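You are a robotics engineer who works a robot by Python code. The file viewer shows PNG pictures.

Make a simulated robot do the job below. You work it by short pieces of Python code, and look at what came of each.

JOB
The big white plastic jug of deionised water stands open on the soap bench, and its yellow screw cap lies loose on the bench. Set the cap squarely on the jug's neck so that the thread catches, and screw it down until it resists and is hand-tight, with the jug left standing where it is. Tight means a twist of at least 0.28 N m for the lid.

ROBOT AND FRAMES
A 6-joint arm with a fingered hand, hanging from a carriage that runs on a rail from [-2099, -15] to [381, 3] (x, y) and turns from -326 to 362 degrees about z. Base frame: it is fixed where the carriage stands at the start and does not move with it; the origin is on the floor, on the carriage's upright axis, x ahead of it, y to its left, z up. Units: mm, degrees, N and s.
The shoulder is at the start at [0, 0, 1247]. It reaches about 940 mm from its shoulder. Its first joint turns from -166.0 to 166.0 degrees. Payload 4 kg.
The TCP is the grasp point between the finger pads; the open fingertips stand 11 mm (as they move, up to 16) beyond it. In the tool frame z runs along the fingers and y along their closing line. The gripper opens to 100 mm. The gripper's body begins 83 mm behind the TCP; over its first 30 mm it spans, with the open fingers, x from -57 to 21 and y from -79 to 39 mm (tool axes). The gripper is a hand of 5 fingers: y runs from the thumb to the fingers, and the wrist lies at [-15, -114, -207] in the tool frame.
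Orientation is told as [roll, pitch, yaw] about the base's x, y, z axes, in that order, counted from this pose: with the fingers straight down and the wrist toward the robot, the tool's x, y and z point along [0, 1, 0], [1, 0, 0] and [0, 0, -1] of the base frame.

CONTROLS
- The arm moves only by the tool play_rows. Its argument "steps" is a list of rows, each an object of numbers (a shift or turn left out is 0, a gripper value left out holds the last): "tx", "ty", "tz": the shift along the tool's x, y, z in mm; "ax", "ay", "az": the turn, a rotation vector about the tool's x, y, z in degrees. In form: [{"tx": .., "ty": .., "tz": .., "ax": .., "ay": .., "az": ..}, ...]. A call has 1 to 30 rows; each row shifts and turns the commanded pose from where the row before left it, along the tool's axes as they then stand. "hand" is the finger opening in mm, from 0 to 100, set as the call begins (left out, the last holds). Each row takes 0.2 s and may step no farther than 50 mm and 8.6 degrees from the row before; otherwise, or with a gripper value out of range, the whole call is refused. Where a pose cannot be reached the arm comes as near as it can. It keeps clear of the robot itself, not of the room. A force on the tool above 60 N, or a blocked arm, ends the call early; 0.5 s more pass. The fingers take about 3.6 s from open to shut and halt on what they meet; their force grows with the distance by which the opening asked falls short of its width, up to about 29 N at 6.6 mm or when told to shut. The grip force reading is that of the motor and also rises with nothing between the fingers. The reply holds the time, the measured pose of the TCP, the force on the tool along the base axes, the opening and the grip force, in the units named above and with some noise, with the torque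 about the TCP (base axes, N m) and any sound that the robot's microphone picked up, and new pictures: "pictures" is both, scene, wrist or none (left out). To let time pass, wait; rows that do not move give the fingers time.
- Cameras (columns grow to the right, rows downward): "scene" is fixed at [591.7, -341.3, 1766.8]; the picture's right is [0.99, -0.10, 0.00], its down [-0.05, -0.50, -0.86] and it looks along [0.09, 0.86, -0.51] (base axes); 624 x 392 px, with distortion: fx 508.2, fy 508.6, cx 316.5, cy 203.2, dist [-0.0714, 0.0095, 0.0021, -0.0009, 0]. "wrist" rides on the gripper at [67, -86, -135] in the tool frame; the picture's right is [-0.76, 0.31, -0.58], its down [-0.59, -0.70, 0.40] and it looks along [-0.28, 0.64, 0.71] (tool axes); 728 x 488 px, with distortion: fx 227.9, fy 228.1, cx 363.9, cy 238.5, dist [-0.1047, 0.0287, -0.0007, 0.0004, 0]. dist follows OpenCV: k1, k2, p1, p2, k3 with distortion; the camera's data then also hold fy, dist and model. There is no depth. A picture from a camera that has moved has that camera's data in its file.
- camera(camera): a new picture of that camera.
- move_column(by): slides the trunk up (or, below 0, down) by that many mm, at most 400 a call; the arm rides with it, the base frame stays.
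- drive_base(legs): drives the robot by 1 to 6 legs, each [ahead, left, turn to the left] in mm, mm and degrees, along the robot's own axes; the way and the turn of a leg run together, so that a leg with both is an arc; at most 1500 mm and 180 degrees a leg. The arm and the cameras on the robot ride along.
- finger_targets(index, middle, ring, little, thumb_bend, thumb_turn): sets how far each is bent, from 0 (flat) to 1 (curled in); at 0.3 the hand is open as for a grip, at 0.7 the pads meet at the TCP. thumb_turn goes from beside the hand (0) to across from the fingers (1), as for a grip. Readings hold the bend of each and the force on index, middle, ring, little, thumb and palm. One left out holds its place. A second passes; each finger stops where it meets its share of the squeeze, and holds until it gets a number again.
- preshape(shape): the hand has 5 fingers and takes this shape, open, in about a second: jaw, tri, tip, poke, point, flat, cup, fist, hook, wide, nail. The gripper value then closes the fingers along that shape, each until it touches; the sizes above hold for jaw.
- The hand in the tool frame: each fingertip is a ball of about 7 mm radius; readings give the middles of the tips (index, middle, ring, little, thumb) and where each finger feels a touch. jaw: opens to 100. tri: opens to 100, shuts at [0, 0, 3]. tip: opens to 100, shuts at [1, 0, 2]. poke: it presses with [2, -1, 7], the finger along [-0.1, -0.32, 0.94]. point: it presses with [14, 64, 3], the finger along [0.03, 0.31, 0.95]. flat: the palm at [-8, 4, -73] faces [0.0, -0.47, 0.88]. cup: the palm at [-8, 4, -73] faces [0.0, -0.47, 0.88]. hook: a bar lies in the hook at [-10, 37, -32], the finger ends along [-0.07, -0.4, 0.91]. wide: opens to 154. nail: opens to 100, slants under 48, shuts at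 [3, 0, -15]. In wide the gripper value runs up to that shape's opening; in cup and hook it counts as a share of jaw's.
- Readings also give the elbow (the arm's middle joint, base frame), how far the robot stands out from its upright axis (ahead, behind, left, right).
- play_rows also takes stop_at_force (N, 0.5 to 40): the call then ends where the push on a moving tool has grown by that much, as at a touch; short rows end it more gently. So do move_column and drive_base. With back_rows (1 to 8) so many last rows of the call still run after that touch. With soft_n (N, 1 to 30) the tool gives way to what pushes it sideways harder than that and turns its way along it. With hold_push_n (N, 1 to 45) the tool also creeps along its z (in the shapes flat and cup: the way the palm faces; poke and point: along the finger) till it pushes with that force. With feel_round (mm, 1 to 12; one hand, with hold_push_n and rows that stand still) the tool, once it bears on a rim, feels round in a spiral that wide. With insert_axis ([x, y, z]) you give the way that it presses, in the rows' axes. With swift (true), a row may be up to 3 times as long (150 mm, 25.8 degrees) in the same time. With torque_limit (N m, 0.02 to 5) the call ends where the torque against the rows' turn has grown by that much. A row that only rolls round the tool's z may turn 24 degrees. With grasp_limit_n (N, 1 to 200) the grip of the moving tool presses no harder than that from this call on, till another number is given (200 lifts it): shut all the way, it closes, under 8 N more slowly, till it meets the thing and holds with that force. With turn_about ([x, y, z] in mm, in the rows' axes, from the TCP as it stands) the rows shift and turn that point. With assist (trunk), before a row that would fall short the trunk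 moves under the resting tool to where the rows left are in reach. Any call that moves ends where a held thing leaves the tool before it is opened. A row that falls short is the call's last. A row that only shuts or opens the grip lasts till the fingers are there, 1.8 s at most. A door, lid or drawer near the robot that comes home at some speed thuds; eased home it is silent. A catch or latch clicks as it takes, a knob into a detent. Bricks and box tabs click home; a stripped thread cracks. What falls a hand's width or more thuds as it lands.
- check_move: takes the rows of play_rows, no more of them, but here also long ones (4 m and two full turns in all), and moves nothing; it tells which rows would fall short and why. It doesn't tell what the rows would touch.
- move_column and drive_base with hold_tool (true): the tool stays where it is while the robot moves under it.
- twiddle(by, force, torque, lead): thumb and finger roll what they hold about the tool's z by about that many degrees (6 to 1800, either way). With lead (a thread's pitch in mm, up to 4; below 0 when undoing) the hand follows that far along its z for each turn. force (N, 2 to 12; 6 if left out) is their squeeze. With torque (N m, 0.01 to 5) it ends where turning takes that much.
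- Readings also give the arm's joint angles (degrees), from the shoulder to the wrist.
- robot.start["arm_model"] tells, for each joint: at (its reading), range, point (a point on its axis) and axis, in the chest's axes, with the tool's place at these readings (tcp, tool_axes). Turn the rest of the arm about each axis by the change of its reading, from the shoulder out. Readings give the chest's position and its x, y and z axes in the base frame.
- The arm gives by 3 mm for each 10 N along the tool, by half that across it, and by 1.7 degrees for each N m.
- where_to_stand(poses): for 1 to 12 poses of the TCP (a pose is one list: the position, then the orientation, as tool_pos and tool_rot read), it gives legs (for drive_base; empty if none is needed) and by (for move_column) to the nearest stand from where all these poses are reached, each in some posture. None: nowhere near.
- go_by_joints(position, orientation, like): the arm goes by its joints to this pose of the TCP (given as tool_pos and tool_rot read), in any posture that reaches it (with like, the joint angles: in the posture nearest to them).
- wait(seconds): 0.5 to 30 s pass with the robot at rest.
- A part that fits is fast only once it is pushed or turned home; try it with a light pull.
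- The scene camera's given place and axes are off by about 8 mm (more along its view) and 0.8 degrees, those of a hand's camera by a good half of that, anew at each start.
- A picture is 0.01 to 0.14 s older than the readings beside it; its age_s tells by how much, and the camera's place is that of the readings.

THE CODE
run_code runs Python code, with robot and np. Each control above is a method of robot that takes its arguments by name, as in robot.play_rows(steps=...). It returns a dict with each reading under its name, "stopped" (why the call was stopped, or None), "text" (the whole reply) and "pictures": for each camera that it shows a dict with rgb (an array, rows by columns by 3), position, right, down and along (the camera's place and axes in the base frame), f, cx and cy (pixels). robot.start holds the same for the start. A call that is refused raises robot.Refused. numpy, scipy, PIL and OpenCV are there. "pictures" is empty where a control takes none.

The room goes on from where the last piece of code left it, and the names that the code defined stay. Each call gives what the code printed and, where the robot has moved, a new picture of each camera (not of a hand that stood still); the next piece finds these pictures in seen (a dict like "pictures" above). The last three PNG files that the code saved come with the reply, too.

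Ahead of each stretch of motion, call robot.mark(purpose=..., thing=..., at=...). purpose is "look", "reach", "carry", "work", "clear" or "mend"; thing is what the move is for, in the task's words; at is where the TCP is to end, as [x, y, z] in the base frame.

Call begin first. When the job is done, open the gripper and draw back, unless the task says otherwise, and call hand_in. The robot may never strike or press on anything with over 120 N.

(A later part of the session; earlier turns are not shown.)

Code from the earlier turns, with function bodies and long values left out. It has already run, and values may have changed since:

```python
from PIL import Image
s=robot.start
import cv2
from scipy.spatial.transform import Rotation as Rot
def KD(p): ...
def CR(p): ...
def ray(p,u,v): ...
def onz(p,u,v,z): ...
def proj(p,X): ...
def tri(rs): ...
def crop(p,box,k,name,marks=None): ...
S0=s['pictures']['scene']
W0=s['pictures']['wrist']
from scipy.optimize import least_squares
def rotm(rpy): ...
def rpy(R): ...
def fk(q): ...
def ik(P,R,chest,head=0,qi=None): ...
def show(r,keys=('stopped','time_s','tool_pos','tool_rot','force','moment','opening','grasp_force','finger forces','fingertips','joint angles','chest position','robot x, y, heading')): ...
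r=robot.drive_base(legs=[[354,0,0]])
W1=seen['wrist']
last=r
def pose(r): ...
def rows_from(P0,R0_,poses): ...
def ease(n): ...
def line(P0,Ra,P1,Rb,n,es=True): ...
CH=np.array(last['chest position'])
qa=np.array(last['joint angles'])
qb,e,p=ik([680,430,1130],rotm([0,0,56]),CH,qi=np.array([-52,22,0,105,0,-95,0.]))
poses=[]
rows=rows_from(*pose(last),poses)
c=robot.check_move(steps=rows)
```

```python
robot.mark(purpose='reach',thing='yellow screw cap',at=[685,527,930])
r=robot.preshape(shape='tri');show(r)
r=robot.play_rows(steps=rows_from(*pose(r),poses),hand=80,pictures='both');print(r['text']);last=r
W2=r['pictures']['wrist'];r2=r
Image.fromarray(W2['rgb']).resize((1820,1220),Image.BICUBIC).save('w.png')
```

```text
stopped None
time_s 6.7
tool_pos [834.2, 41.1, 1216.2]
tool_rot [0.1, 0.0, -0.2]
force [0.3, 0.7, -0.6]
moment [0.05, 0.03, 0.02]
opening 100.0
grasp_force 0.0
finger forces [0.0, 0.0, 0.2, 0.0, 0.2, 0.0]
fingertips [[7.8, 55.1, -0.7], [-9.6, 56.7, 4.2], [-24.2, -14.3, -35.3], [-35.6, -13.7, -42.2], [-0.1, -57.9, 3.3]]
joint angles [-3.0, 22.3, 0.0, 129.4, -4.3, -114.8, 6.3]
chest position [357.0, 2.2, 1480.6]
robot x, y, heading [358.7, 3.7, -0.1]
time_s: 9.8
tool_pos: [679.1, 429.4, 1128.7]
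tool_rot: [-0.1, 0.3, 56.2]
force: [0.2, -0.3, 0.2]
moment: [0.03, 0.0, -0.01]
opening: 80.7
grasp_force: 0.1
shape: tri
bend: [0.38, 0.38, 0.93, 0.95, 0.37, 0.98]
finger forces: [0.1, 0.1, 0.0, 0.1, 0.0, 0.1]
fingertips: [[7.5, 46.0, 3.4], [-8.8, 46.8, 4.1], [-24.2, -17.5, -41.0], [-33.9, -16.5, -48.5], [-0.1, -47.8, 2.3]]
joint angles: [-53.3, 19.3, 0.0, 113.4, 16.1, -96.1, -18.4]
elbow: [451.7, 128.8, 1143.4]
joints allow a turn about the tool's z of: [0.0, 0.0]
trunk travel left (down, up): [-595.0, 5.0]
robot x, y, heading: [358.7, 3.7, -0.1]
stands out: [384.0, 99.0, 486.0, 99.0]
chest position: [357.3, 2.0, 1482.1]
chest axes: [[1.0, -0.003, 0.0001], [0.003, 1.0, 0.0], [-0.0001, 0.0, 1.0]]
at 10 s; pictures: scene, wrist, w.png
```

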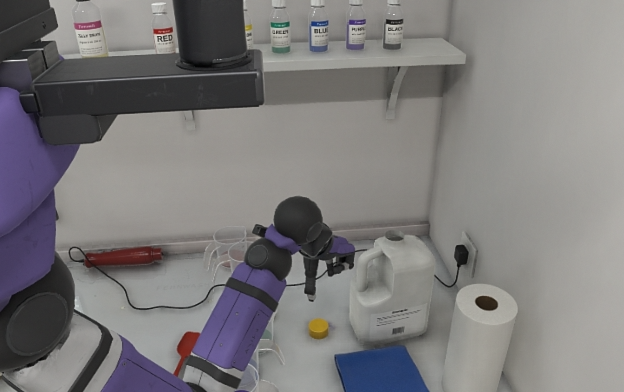

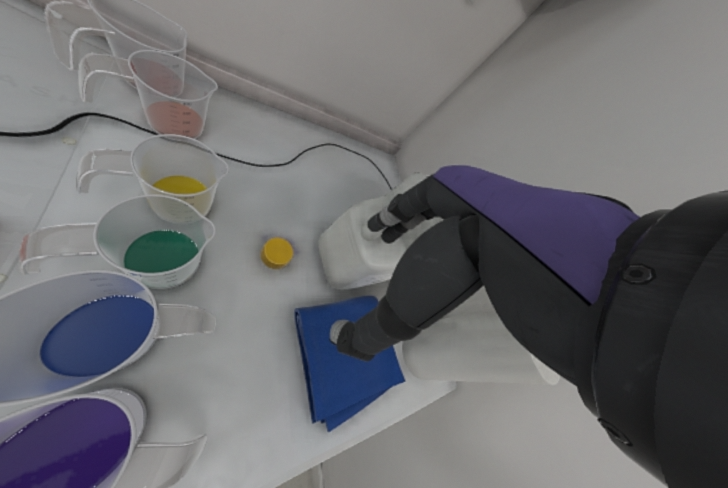

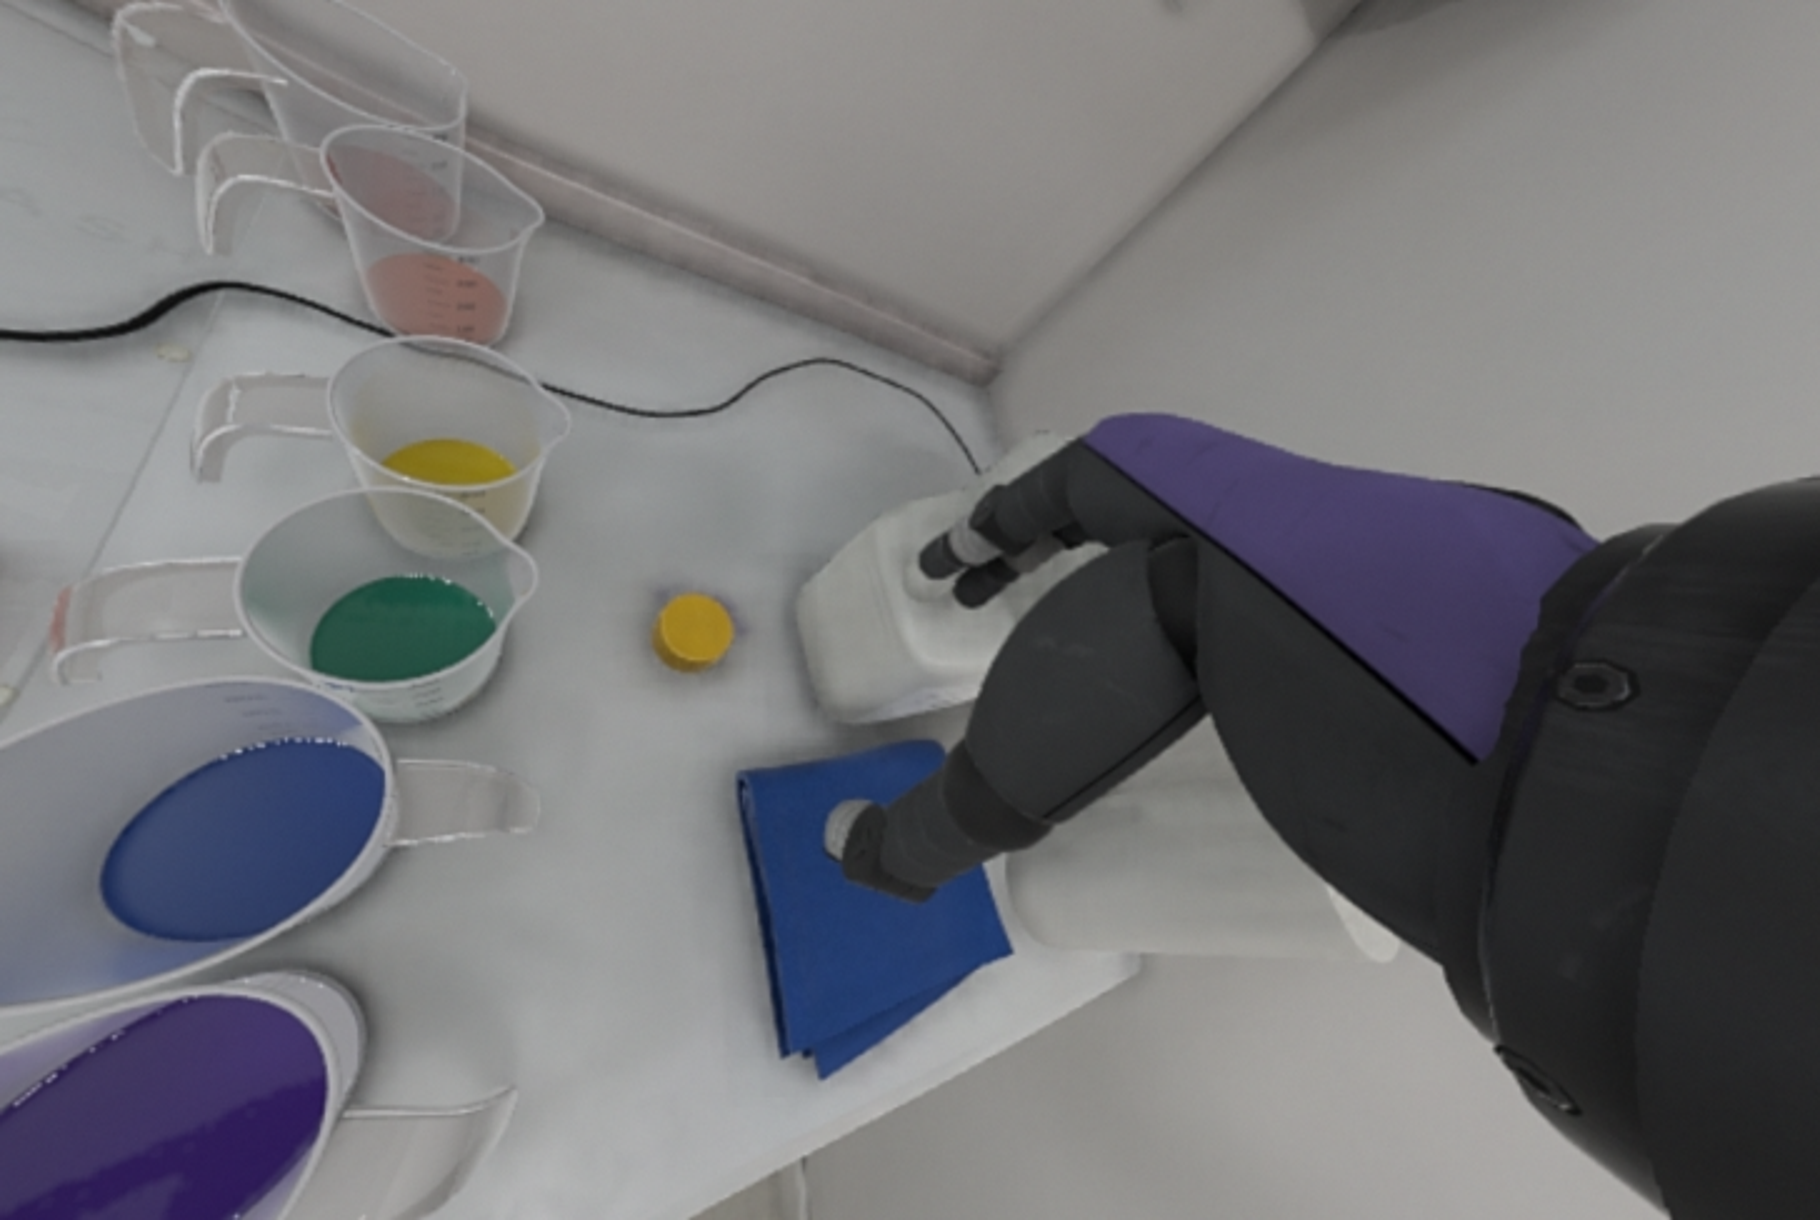

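```python
c=robot.camera(camera='wrist');print(c.keys());print(c['text'])
def snap(cam,n=6):
    rs=[robot.camera(camera=cam) for _ in range(n)]
    ps=[x['pictures'][cam] for x in rs];p=dict(ps[0])
    p['rgb']=np.mean([x['rgb'] for x in ps],0).round().astype(np.uint8)
    p['position']=np.mean([x['position'] for x in ps],0)
    U,_,Vt=np.linalg.svd(np.mean([CR(x) for x in ps],0));M=U@Vt
    p['right'],p['down'],p['along']=M.T
    p['sd']=np.std([x['position'] for x in ps],0)
    if 'tool_pos' in rs[0]:
        p['tp']=np.mean([x['tool_pos'] for x in rs],0);p['tr']=np.mean([x['tool_rot'] for x in rs],0)
    return p
W2=snap('wrist');S2=snap('scene');print(W2['sd'],W2['position'],W2.get('tp'),W2.get('tr'))
P,R=pose(r2);tips=np.array(r2['fingertips'])@R.T+P
crop(W2,(240,200,420,370),7,'w.png',proj(W2,tips))
crop(S2,(290,215,440,350),9,'s.png',proj(S2,tips))
print('cap top',tri([ray(S0,318.2,324.8),ray(W2,278.3,251.2)]))
print('green spout',tri([ray(S0,276,309),ray(W2,214.5,231)]))
print('yellow spout',tri([ray(S0,278,283),ray(W2,227.5,167)]))
print('blue handle end',tri([ray(S0,283,363),ray(W2,213,325)]))
print('cloth corner',tri([ray(S0,334.5,354.5),ray(W2,295,309)]))
print('cloth corner2',tri([ray(W0,312,28),ray(W1,148,214),ray(W2,404.5,381)]))
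print('cloth bottom',tri([ray(W0,278,68),ray(W1,69,308),ray(W2,328.5,431.5)]))
print('wall corner',tri([ray(S0,429,235),ray(W2,394,154)]))
print('jug left', onz(W2,319,243,912),onz(W2,334,288,912))
```

```text
dict_keys(['stopped', 'text', 'taken', 'pictures'])
taken
[0. 0. 0.] [ 575.6  396.9 1263.5] None None
cap top (array([683.74, 535.83, 918.35]), [np.float64(2.4028084886051664), np.float64(2.4028084886050842)])
green spout (array([587.73, 528.19, 984.55]), [np.float64(1.5878847877104494), np.float64(1.5878847877102553)])
yellow spout (array([595.82, 638.15, 969.03]), [np.float64(1.58570363067095), np.float64(1.585703630670855)])
blue handle end (array([596.28, 429.26, 918.07]), [np.float64(1.8973290066770714), np.float64(1.897329006676835)])
cloth corner (array([709.03, 444.14, 913.51]), [np.float64(3.8324191107596524), np.float64(3.832419110759717)])
cloth corner2 (array([883.08, 296.62, 935.55]), [np.float64(3.512159477583551), np.float64(3.91771814774839), np.float64(3.2867566351644726)])
cloth bottom (array([739.99, 265.53, 912.42]), [np.float64(1.2706052150055682), np.float64(1.55429828998565), np.float64(1.4440555546996308)])
wall corner (array([1066.61,  907.91,  900.38]), [np.float64(2.025313510016804), np.float64(2.0253135100167317)])
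jug left [758.99 558.94 912.  ] [779.2  474.32 912.  ]
at 10 s; pictures: w.png, s.png
```

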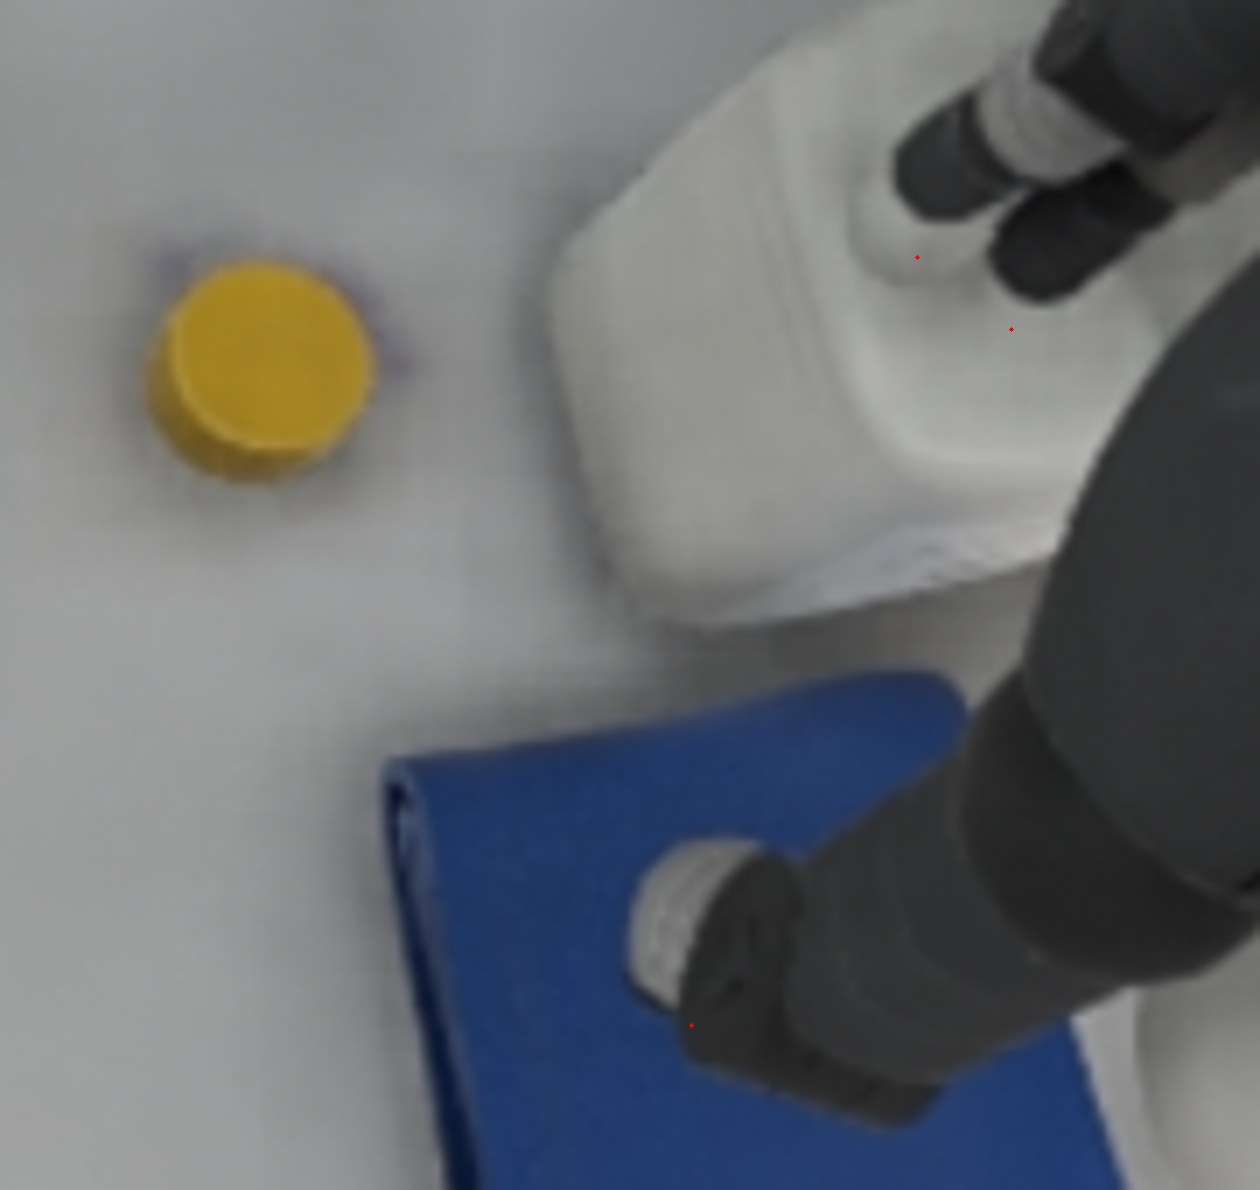

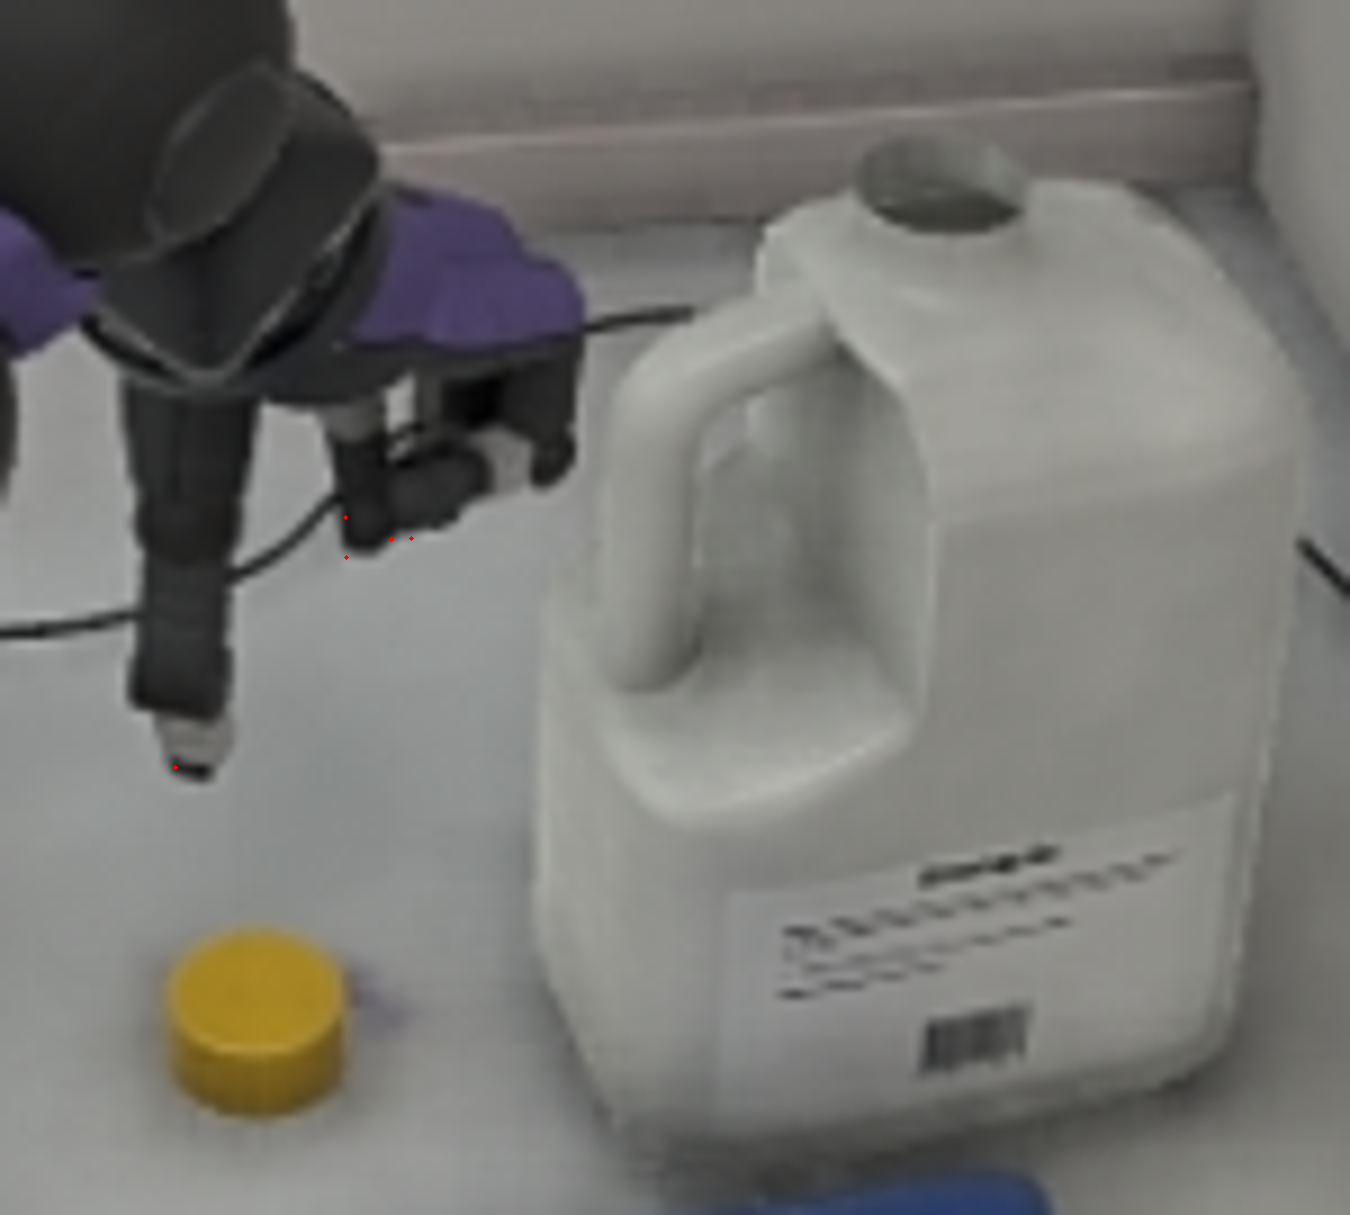

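```python
def grid(p,box,k,name,marks=None,step=10):
    im=Image.fromarray(p['rgb']).crop(box); a=np.array(im.resize((im.width*k,im.height*k),Image.BICUBIC))
    f=lambda u,o:int(round((u-o+.5)*k-.5))
    for u in range(-(-box[0]//step)*step,box[2],step):
        cv2.line(a,(f(u,box[0]),0),(f(u,box[0]),8),(255,0,0),1);cv2.putText(a,str(u),(f(u,box[0])-12,20),0,.4,(255,0,0))
        for v in range(-(-box[1]//step)*step,box[3],step): cv2.circle(a,(f(u,box[0]),f(v,box[1])),1,(0,255,255),-1)
    for v in range(-(-box[1]//step)*step,box[3],step):
        cv2.putText(a,str(v),(2,f(v,box[1])+4),0,.4,(255,0,0))
    if marks is not None:
        for u,v in marks: cv2.circle(a,(f(u,box[0]),f(v,box[1])),2,(255,0,0),-1)
    if name: Image.fromarray(a).save(name)
    return a
P,R=pose(s);tips0=np.array(s['fingertips'])@R.T+P
print(proj(W0,tips0))
g=dict(W0);g['rgb']=(255*(W0['rgb']/255.)**.6).astype(np.uint8)
grid(g,(305,185,465,380),6,'a.png',proj(W0,tips0))
grid(W2,(0,0,420,330),4,'b.png',step=20)
grid(S0,(180,215,380,392),8,'c.png',step=10)
for W,rr in((W0,s),(W2,r2)):
    P,R=pose(rr);print(R.T@(W['position']-P),(R.T@CR(W)).T.round(4).tolist())
```

```text
[[376.44 226.04]
 [387.88 237.89]
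 [404.75 246.59]
 [432.42 251.08]
 [330.5  358.76]]
[  66.   -86.3 -134.2] [[-0.757, 0.3079, -0.5763], [-0.5888, -0.7038, 0.3973], [-0.2832, 0.6402, 0.7141]]
[  67.69  -85.29 -134.47] [[-0.7576, 0.3042, -0.5776], [-0.5873, -0.7039, 0.3996], [-0.285, 0.6419, 0.7118]]
at 10 s; pictures: a.png, b.png, c.png
```

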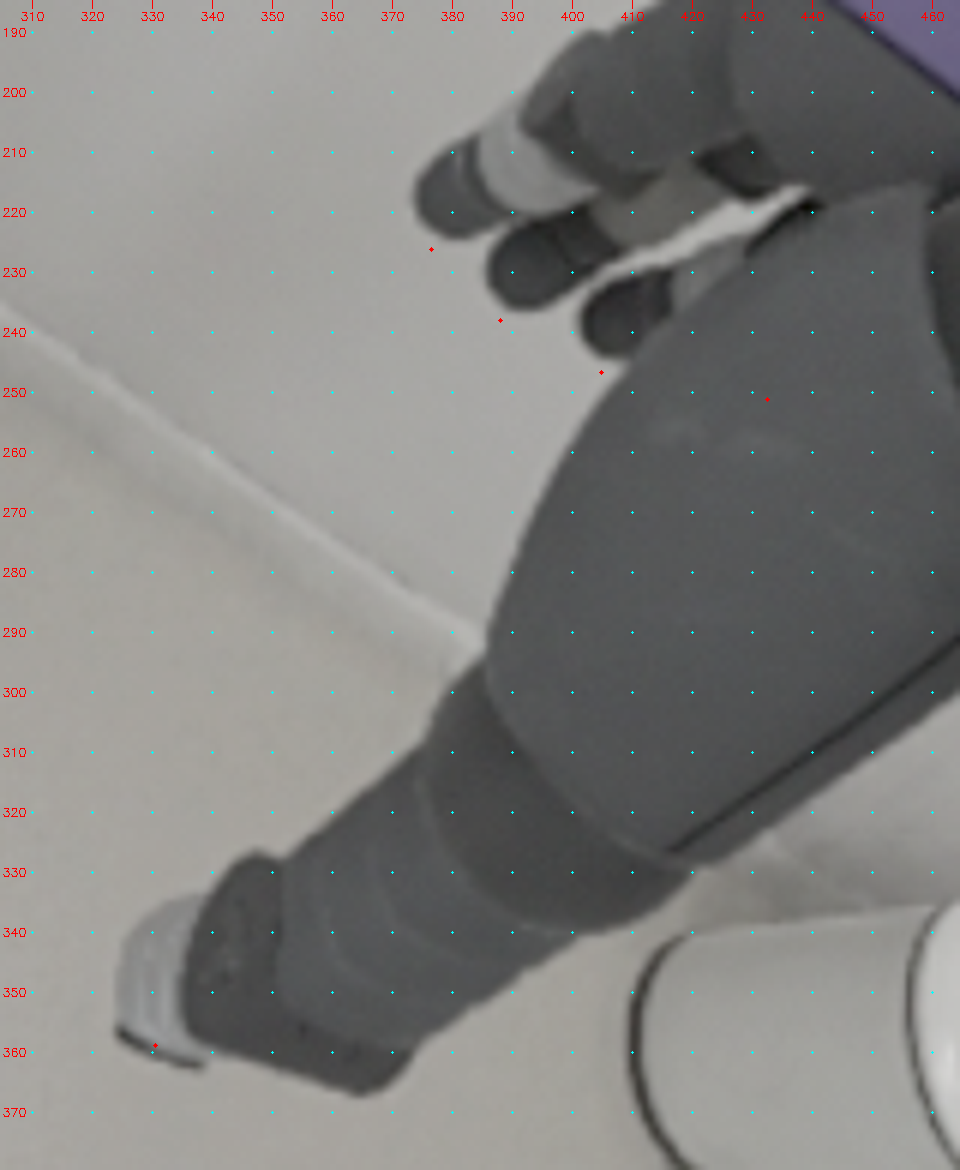

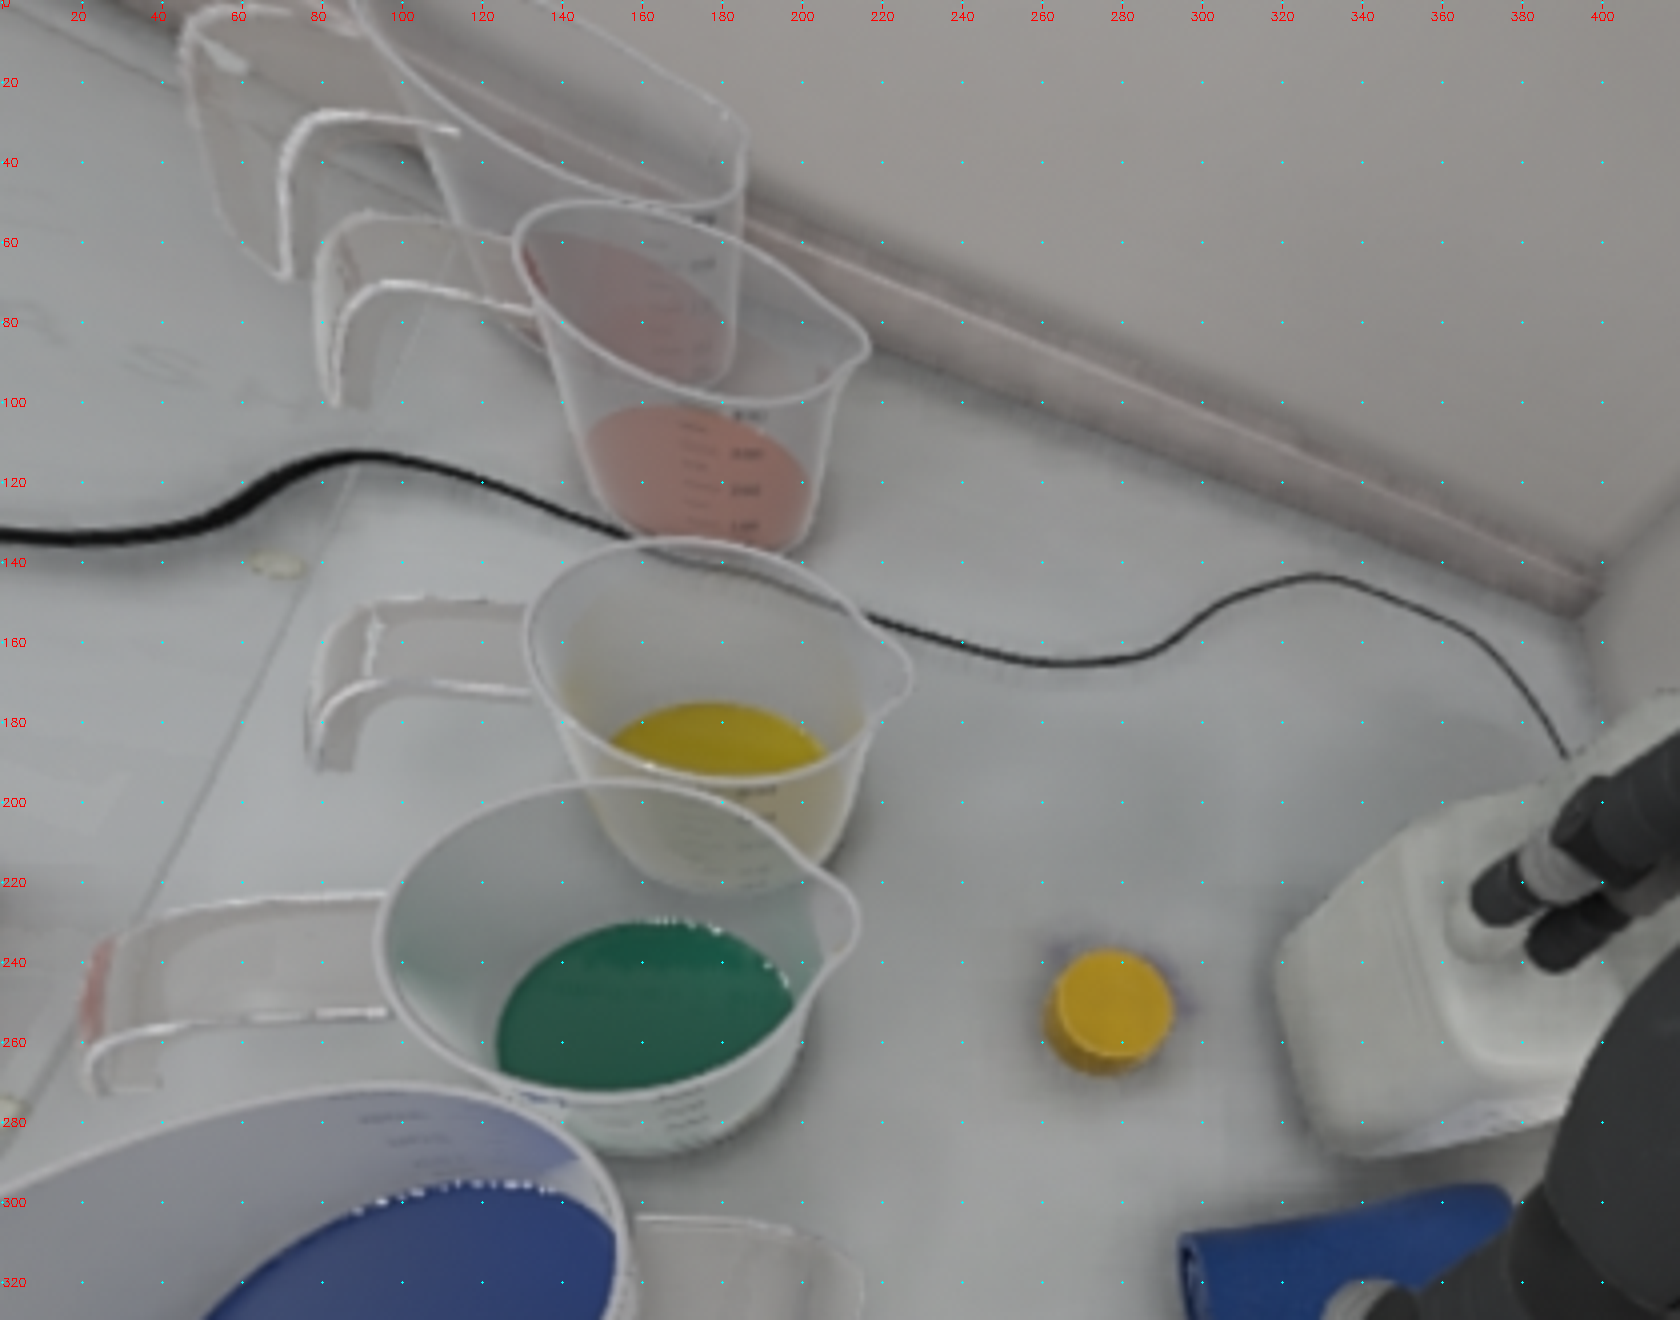

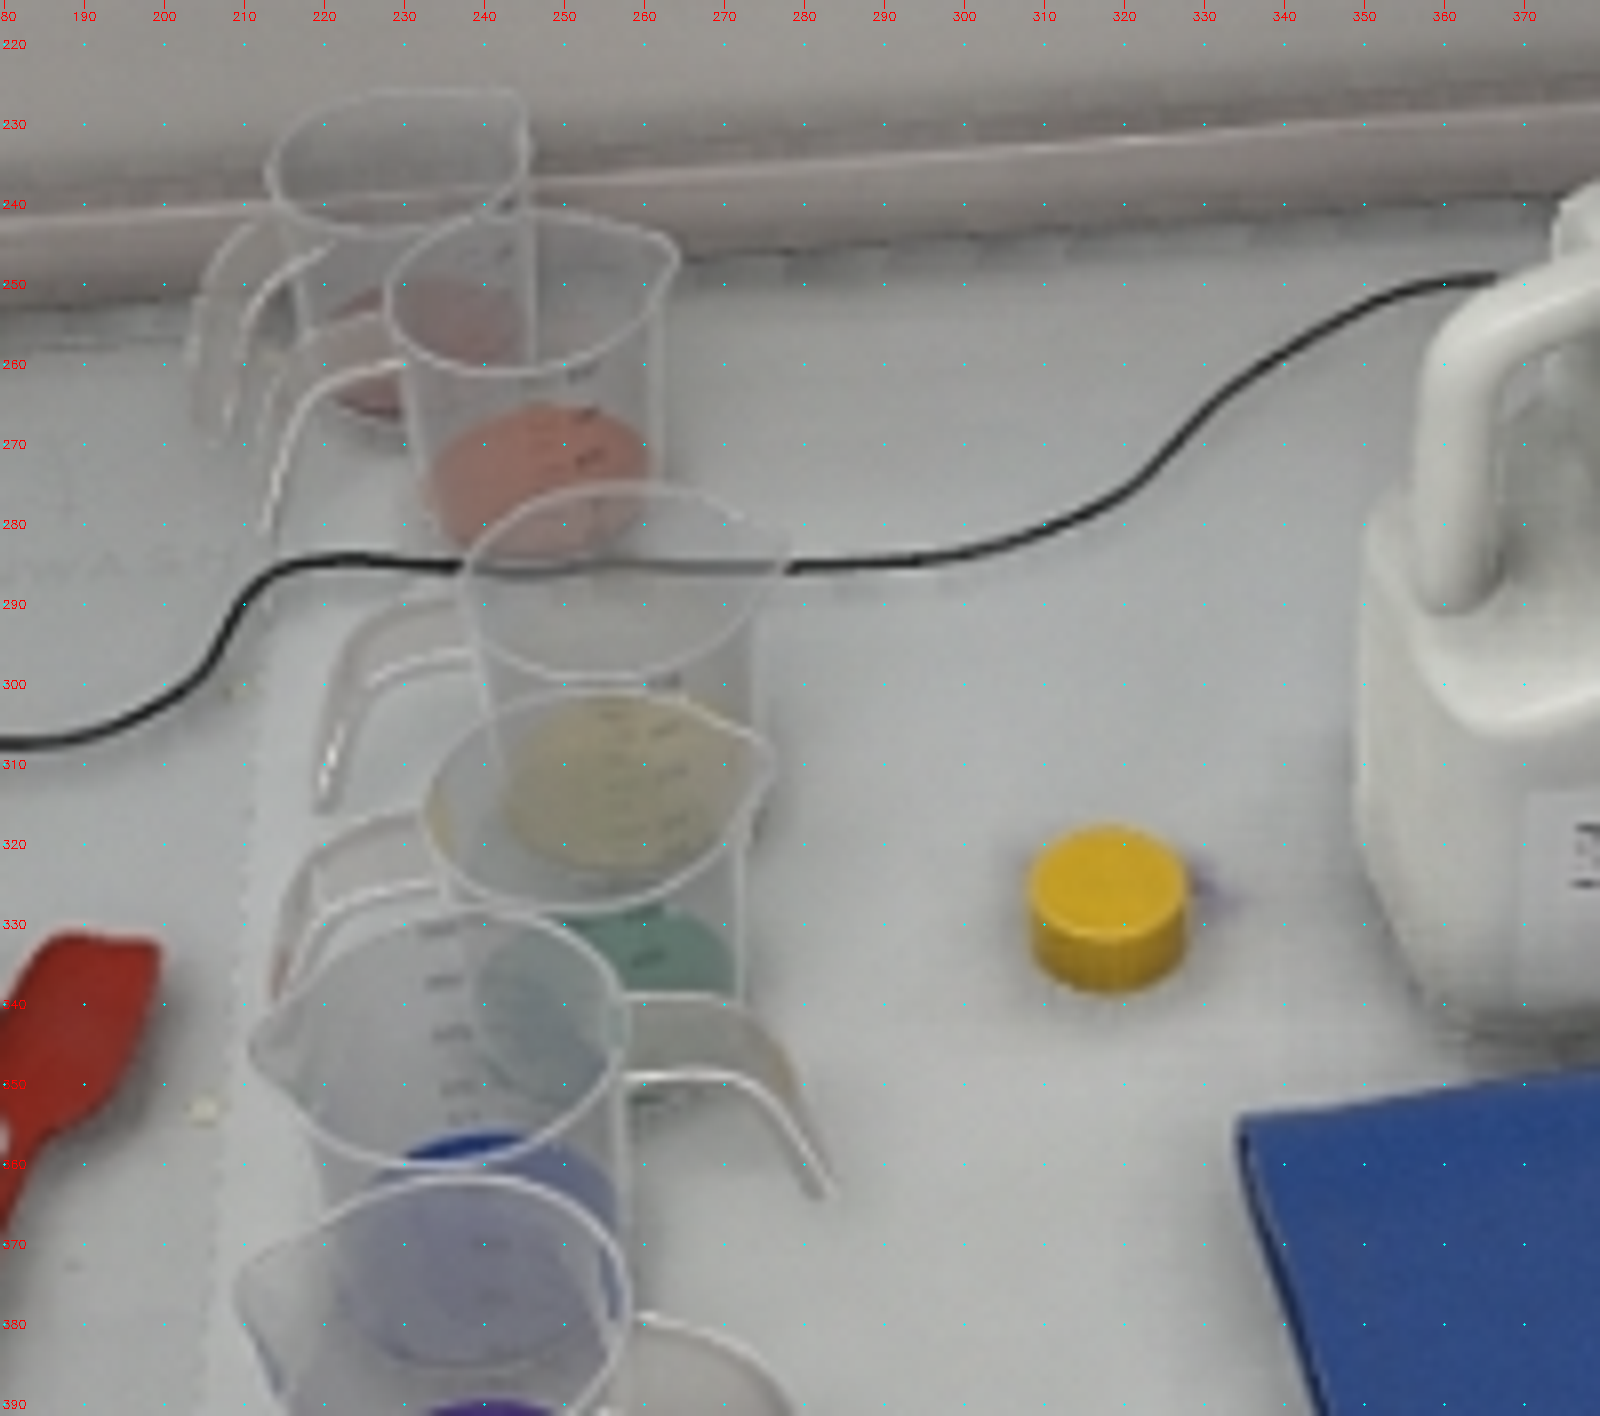

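```python
MT=np.array([66.8,-85.9,-134.6]);U,_,Vt=np.linalg.svd(np.array([[-0.7572, 0.3065, -0.5767], [-0.5882, -0.7038, 0.398], [-0.2838, 0.6408, 0.7133]]).T);MR=U@Vt
def mk(p,pos,M):
    g=dict(p);g['position']=pos;g['right'],g['down'],g['along']=M.T;return g
def orth(M):
    U,_,Vt=np.linalg.svd(M);return U@Vt
def corr(p,x):
    d=x[:6] if p['f']<300 else x[6:12];M=orth(CR(p))
    return mk(p,np.array(p['position'])+M@d[:3],M@Rot.from_rotvec(d[3:],degrees=True).as_matrix())
def toolof(W):
    R=orth(CR(W))@MR.T;return np.array(W['position'])-R@MT,R
WT=mk(W0,MT,MR)
V={'S':S0,'W0':W0,'W1':W1,'W2':W2}
obs={'cap':{'S':(318.0,324.6),'W2':(278.3,250.6)},
'gsp':{'S':(276,309),'W2':(214,229.5)},
'ysp':{'S':(278,283),'W2':(227,168)},
'osp':{'S':(264,246),'W2':(216.5,86)},
'oh':{'S':(212.7,281.5),'W2':(83,100.5)},
'yh':{'S':(219.8,315.7),'W2':(79.5,192)},
'fl1':{'S':(208,301),'W2':(69,140.7)},
'fl2':{'S':(205,353.3),'W2':(0,277)},
'o300':{'S':(253.2,266.2),'W2':(186.5,112.8)},
'o200':{'S':(253.2,271.8),'W2':(186,122)},
'cl':{'S':(334.5,354.2),'W2':(295,308.5)},
'cl2':{'W0':(312,28),'W1':(148,214),'W2':(404.5,381)},
'clb':{'W0':(278,68),'W1':(69,308),'W2':(328.5,431.5)},
'roll':{'S':(486,303),'W1':(167,58.5)},
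'wall':{'S':(429,235),'W2':(394,154)},
}
known=[(WT,[6.4,55.3,.3],(381,217.5),1),(WT,[-10.9,57.2,4.6],(392.3,229.7),1),(WT,[-28.2,57.1,-.6],(408,237.8),1),(WT,[7.5,46,3.4],(374.3,224.2),1),(WT,[-8.8,46.8,4.1],(388.3,236),1)]
P,R=toolof(W2);print(P,rpy(R))
known+=[(S0,P+R@[-.1,-47.8,2.3],(311,298.5),1.2),(S0,P+R@[-8.8,46.8,4.1],(330.3,273.5),1.2)]
def BA(verbose=True):
    names=list(obs);X0=np.array([tri([ray(V[c],*uv) for c,uv in obs[n].items()])[0] for n in names])
    def f(x):
        C={c:corr(p,x) for c,p in V.items()};X=x[12:].reshape(-1,3)
        e=[x[:3]/4,x[3:6]/.4,x[6:9]/np.array([7,7,12]),x[9:12]/.7]
        for c in V:
            ii=[i for i,n in enumerate(names) if c in obs[n]]
            if ii: e.append(((proj(C[c],X[ii])-np.array([obs[names[i]][c] for i in ii]))/(.5 if c=='S' else .8)).ravel())
        for p,Xk,uv,sg in known: e.append((proj(corr(p,x),Xk)[0]-uv)/sg)
        return np.concatenate(e)
    r=least_squares(f,np.r_[np.zeros(12),X0.ravel()],loss='soft_l1',f_scale=1.5,x_scale='jac')
    sd=np.sqrt(np.diag(np.linalg.inv(r.jac.T@r.jac)));x=r.x
    if verbose:
        print('cal',x[:12],'\nsd ',sd[:12])
        for i,n in enumerate(names): print(n,x[12+3*i:15+3*i],sd[12+3*i:15+3*i],{c:(proj(corr(V[c],x),x[12+3*i:15+3*i])[0]-uv).round(1).tolist() for c,uv in obs[n].items()})
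        print([ (proj(corr(p,x),Xk)[0]-uv).round(1).tolist() for p,Xk,uv,sg in known])
    return x[:12]
cal=BA()
```

```text
[ 678.94  430.49 1128.77] [-0.11  0.17 56.11]
cal [-2.91  7.46  1.07 -0.29 -0.17  0.28 -2.21  1.26 -5.6  -0.25 -0.    0.61] 
sd  [ 1.15  0.97  1.65  0.23  0.29  0.11  5.33  5.25 10.49  0.24  0.28  0.23]
cap [678.3  526.72 918.53] [2.27 2.91 5.28] {'S': [-0.3, 0.2], 'W2': [0.6, -0.2]}
gsp [583.63 521.96 982.15] [1.4  2.95 5.15] {'S': [-0.0, 0.0], 'W2': [0.0, 0.0]}
ysp [591.76 616.7  978.87] [1.71 6.53 7.45] {'S': [-0.1, 0.0], 'W2': [0.2, -0.0]}
osp [562.53 770.19 982.09] [  3.93 115.61  83.29] {'S': [0.4, 0.1], 'W2': [-0.4, -0.2]}
oh [419.78 726.14 912.94] [3.88 8.51 8.61] {'S': [-0.4, -0.7], 'W2': [0.0, 0.7]}
yh [447.63 581.68 921.03] [2.46 3.87 6.22] {'S': [-0.2, -0.1], 'W2': [0.1, 0.1]}
fl1 [409.41 680.48 882.49] [3.65 6.62 8.16] {'S': [0.5, 0.5], 'W2': [-0.2, -0.5]}
fl2 [416.69 492.8  890.51] [2.46 2.15 5.74] {'S': [0.4, 0.2], 'W2': [-0.2, -0.3]}
o300 [530.68 722.23 954.64] [ 2.62 16.94 14.85] {'S': [-0.0, -0.0], 'W2': [0.0, 0.0]}
o200 [529.54 725.19 933.75] [ 2.53 15.06 13.82] {'S': [0.1, 0.0], 'W2': [-0.1, -0.1]}
cl [703.8  436.22 913.08] [2.74 1.87 4.91] {'S': [-0.8, 0.4], 'W2': [2.1, -0.4]}
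cl2 [876.37 291.57 931.26] [2.32 1.61 2.52] {'W0': [-0.0, 1.2], 'W1': [-0.8, -0.5], 'W2': [0.7, 0.3]}
clb [733.16 261.67 909.71] [1.7  1.16 2.16] {'W0': [0.0, -1.0], 'W1': [0.5, 0.3], 'W2': [-0.8, -0.2]}
roll [ 978.01  335.53 1121.71] [10.83 10.98 10.71] {'S': [0.0, 0.1], 'W1': [-0.0, -0.1]}
wall [1060.4   892.13  895.62] [ 8.25 11.16  7.7 ] {'S': [-0.0, -0.3], 'W2': [-0.3, 0.8]}
[[-0.7, -0.0], [-0.6, -0.1], [0.7, 0.5], [0.1, 1.1], [-0.5, -0.1], [0.1, -2.5], [6.6, -3.0]]
at 10 s; pictures: none, as the robot has not moved
```

```python
known=known[:5]+[(S0,known[5][1],(311,297.5),1.5)]
def jpath(r,P1,R1,n,qi=None):
    CH=np.array(r['chest position']);P0,Ra=pose(r)
    qa,_,_=ik(P0,Ra,CH,qi=np.array(r['joint angles']));qb,e,_=ik(P1,R1,CH,qi=qa if qi is None else np.array(qi,float));assert e<.5,e
    out=[]
    for u in ease(n):
        P,R,pp=fk(qa+(qb-qa)*u);out.append((P+CH,orth(R)))
    return out,qb
poses,qb=jpath(last,[676,522,985],rotm([0,0,92]),9,qi=[-44,33,0,64,-55,-58,12]);print(qb)
for P,R in poses: print(P.round(0),rpy(R).round(1),(P+R@[-58,40,-60]).round(0),(P+R@[-57,-70,-100]).round(0))
assert max((P+R@[-58,40,-60])[0] for P,R in poses)<755
r=robot.play_rows(steps=rows_from(*pose(last),poses));show(r);last=r3=r
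W3=snap('wrist');S3=snap('scene')
grid(W3,(0,0,480,400),4,'b.png',step=20)
```

```text
[-43.06  32.46   0.    65.46 -58.21 -57.73  11.24]
[ 693.  438. 1120.] [-2.9  0.3 57.3] [ 761.  442. 1183.] [ 699.  351. 1223.]
[ 710.  450. 1108.] [-6.1  0.4 59.5] [ 774.  459. 1173.] [ 714.  367. 1214.]
[ 724.  466. 1091.] [-9.   0.4 62.9] [ 785.  480. 1160.] [ 729.  386. 1200.]
[ 733.  484. 1072.] [-10.7   0.6  67.5] [ 791.  504. 1141.] [ 741.  406. 1181.]
[ 733.  500. 1050.] [-10.8   0.8  72.9] [ 789.  526. 1119.] [ 749.  424. 1160.]
[ 724.  513. 1028.] [-9.2  0.9 78.7] [ 779.  544. 1095.] [ 750.  438. 1137.]
[ 709.  521. 1008.] [-6.3  0.8 84.2] [ 764.  556. 1074.] [ 747.  448. 1115.]
[691. 523. 994.] [-2.9  0.4 88.8] [ 747.  562. 1056.] [ 741.  452. 1097.]
[676. 522. 985.] [ 0.  0. 92.] [ 733.  564. 1045.] [ 735.  454. 1085.]
Traceback (most recent call last):
  File "code12", line 12, in <module>
    assert max((P+R@[-58,40,-60])[0] for P,R in poses)<755
           ^^^^^^^^^^^^^^^^^^^^^^^^^^^^^^^^^^^^^^^^^^^^^^^
AssertionError
at 10 s; pictures: none, as the robot has not moved
```

```python
def preview(r,poses):
    CH=np.array(r['chest position']);q=np.array(r['joint angles'])
    for P,R in poses:
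        q,e,_=ik(P,R,CH,head=.17,qi=q);print(P.round(0),rpy(R).round(1),q.round(0),round(e,1),(P+R@[-58,40,-60]).round(0))
Pa,Ra=pose(last);Pb=np.array([676,522,985.]);poses=[]
for u in ease(11):
    yaw=56.2+1.8*min(u/.35,1)+34*max(0,(u-.3)/.7)**1.5
    poses.append((Pa+(Pb-Pa)*u,rotm([0,0,yaw])))
preview(last,poses)
print(robot.check_move(steps=rows_from(*pose(last),poses))['text'])
```

```text
[ 679.  435. 1120.] [ 0.   0.  56.5] [-54.  19.   0. 112.  20. -94. -22.] 0.0 [ 749.  436. 1180.]
[ 679.  442. 1109.] [ 0.   0.  56.9] [-55.  19.   0. 110.  25. -92. -26.] 0.0 [ 749.  444. 1169.]
[ 678.  450. 1096.] [ 0.   0.  57.4] [-58.  20.   0. 106.  37. -90. -37.] 0.0 [ 749.  453. 1156.]
[ 678.  460. 1081.] [ 0.   0.  58.2] [-62.  25.   0. 101.  65. -87. -62.] 5.3 [ 748.  464. 1141.]
[ 678.  470. 1065.] [ 0.   0.  61.1] [-62.  23.   0. 100.  51. -86. -50.] 20.0 [ 748.  477. 1125.]
[ 677.  481. 1049.] [ 0.   0.  65.6] [-44.  24.   0.  93. -57. -75.  39.] 0.0 [ 747.  493. 1109.]
[ 677.  491. 1033.] [ 0.  0. 71.] [-44.  25.   0.  88. -56. -71.  32.] 0.0 [ 745.  510. 1093.]
[ 677.  501. 1018.] [ 0.   0.  76.8] [-44.  26.   0.  82. -56. -67.  26.] 0.0 [ 742.  527. 1078.]
[ 676.  510. 1004.] [ 0.   0.  82.7] [-43.  28.   0.  76. -57. -63.  21.] 0.0 [ 739.  542. 1064.]
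[676. 517. 993.] [ 0.   0.  87.9] [-43.  31.   0.  70. -58. -60.  16.] 0.0 [ 736.  555. 1053.]
[676. 522. 985.] [ 0.  0. 92.] [-43.  32.   0.  65. -58. -58.  11.] 0.0 [ 733.  564. 1045.]
would fall short: row 4, 5, 6, 7, 8, 9, 10, 11 (row 4: the arm can't take that pose from this posture; short by 7.0 mm and 0.0 degrees; another posture of the arm reaches the last pose; with assist the robot looks for a place from which the rows are in reach)
fingertips at the last pose, as now bent (base frame): [[667.0, 568.0, 984.0], [684.0, 570.0, 983.0], [701.0, 506.0, 1027.0], [711.0, 507.0, 1034.0], [678.0, 474.0, 983.0]]
at 10 s; pictures: scene, wrist
```

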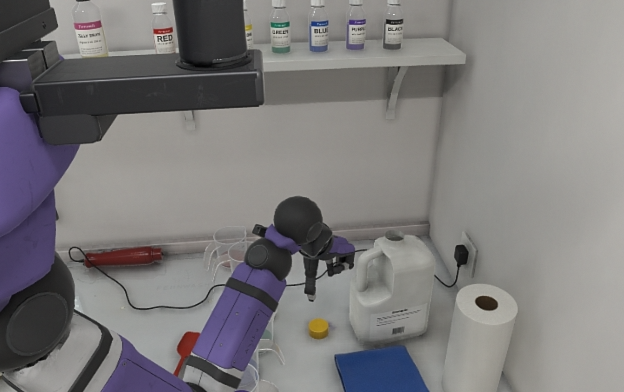

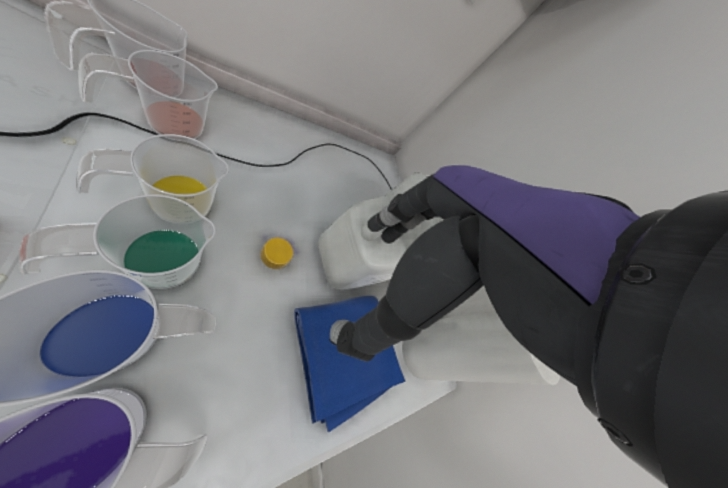

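```python
def ik5(P,j5,CH,qi,head=.17):
    H=Rot.from_euler('z',head,degrees=True).as_matrix();ii=[0,1,3,5,6]
    def full(x):
        q=np.zeros(7);q[ii]=x;q[4]=j5;return q
    def f(x):
        p,r,_=fk(full(x));return np.r_[H@p+CH-P,300*r[:2,2]]
    q=full(least_squares(f,qi[ii]).x);return q,rpy(orth(H@fk(q)[1]))[2]
CH=np.array(last['chest position']);q=np.array(last['joint angles']);poses=[]
for u in ease(12):
    P=Pa+(Pb-Pa)*u;j5=np.interp(u,[0,.3,.5,1],[16,0,-8,-58])
    q,yaw=ik5(P,j5,CH,q);poses.append((P,rotm([0,0,yaw])));print(P.round(0),round(yaw,1),q.round(0))
print(robot.check_move(steps=rows_from(*pose(last),poses))['text'])
```

```text
[ 679.  434. 1121.] 54.9 [-53.  19.   0. 112.  13. -94. -14.]
[ 679.  441. 1111.] 54.0 [-53.  18.   0. 111.  10. -92. -10.]
[ 678.  448. 1100.] 53.4 [-53.  18.   0. 109.   5. -90.  -5.]
[ 678.  457. 1086.] 53.3 [-53.  18.   0. 106.   0. -87.  -0.]
[ 678.  466. 1072.] 53.8 [-53.  18.   0. 103.  -4. -84.   3.]
[ 678.  476. 1057.] 54.9 [-53.  18.   0. 100.  -8. -81.   6.]
[ 677.  485. 1042.] 57.6 [-51.  19.   0.  96. -18. -78.  13.]
[ 677.  495. 1028.] 61.9 [-49.  21.   0.  92. -28. -74.  18.]
[ 677.  503. 1014.] 67.9 [-48.  23.   0.  87. -38. -70.  20.]
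[ 676.  511. 1002.] 75.3 [-46.  25.   0.  80. -46. -66.  19.]
[676. 517. 992.] 83.6 [-44.  29.   0.  73. -53. -61.  16.]
[676. 522. 985.] 91.8 [-43.  32.   0.  66. -58. -58.  11.]
every row is in reach
fingertips at the last pose, as now bent (base frame): [[668.0, 568.0, 983.0], [684.0, 570.0, 982.0], [701.0, 506.0, 1027.0], [711.0, 507.0, 1034.0], [678.0, 474.0, 983.0]]
at 10 s; pictures: scene, wrist
```

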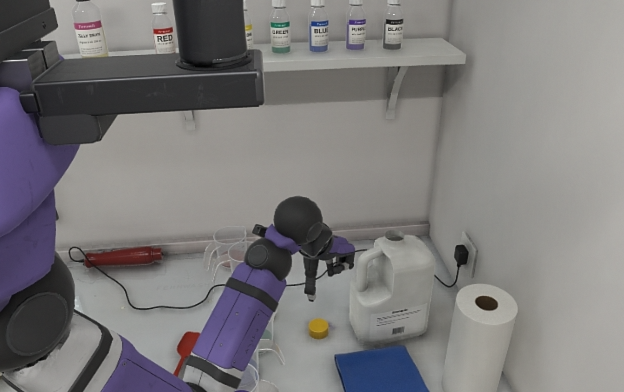

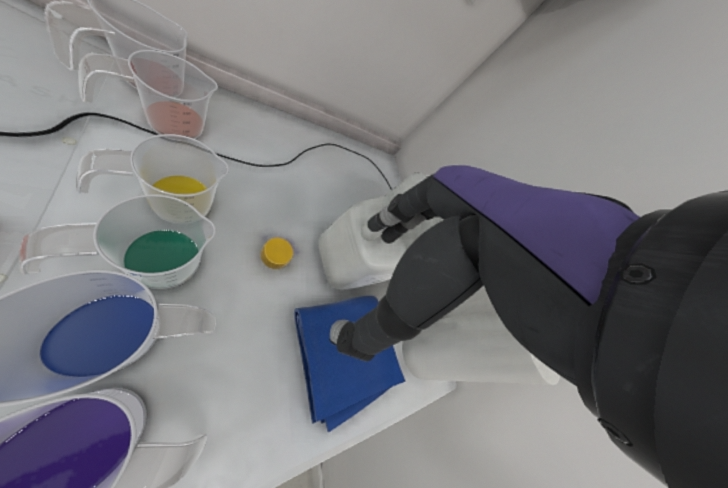

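```python
q=np.array(last['joint angles']);poses=[]
for u in ease(13):
    P=Pa+(Pb-Pa)*u+np.array([-14*np.sin(np.pi*u),0,0]);j5=np.interp(u,[0,.3,.5,1],[16,0,-8,-58])
    q,yaw=ik5(P,j5,CH,q);poses.append((P,rotm([0,0,yaw])))
rows=rows_from(*pose(last),poses);t=robot.check_move(steps=rows)['text'];print(t);assert t.startswith('every')
r=robot.play_rows(steps=rows);show(r);last=r3=r
W3=snap('wrist');S3=snap('scene')
grid(W3,(0,0,480,400),4,'b.png',step=20)
```

```text
every row is in reach
fingertips at the last pose, as now bent (base frame): [[668.0, 568.0, 984.0], [684.0, 570.0, 983.0], [701.0, 506.0, 1027.0], [711.0, 507.0, 1034.0], [678.0, 474.0, 983.0]]
stopped None
time_s 12.9
tool_pos [677.9, 522.9, 985.2]
tool_rot [0.1, 0.0, 91.6]
force [0.1, 0.7, 0.3]
moment [0.02, -0.02, 0.02]
opening 80.7
grasp_force 0.0
finger forces [0.0, 0.0, 0.0, 0.0, 0.0, 0.0]
fingertips [[7.5, 46.0, 3.4], [-8.8, 46.8, 4.1], [-24.2, -17.5, -41.0], [-33.9, -16.5, -48.5], [-0.1, -47.8, 2.3]]
joint angles [-43.1, 32.7, 0.0, 65.1, -57.9, -57.7, 11.2]
chest position [357.2, 2.0, 1482.6]
robot x, y, heading [358.7, 3.7, -0.1]
at 13 s; pictures: scene, wrist, b.png
```

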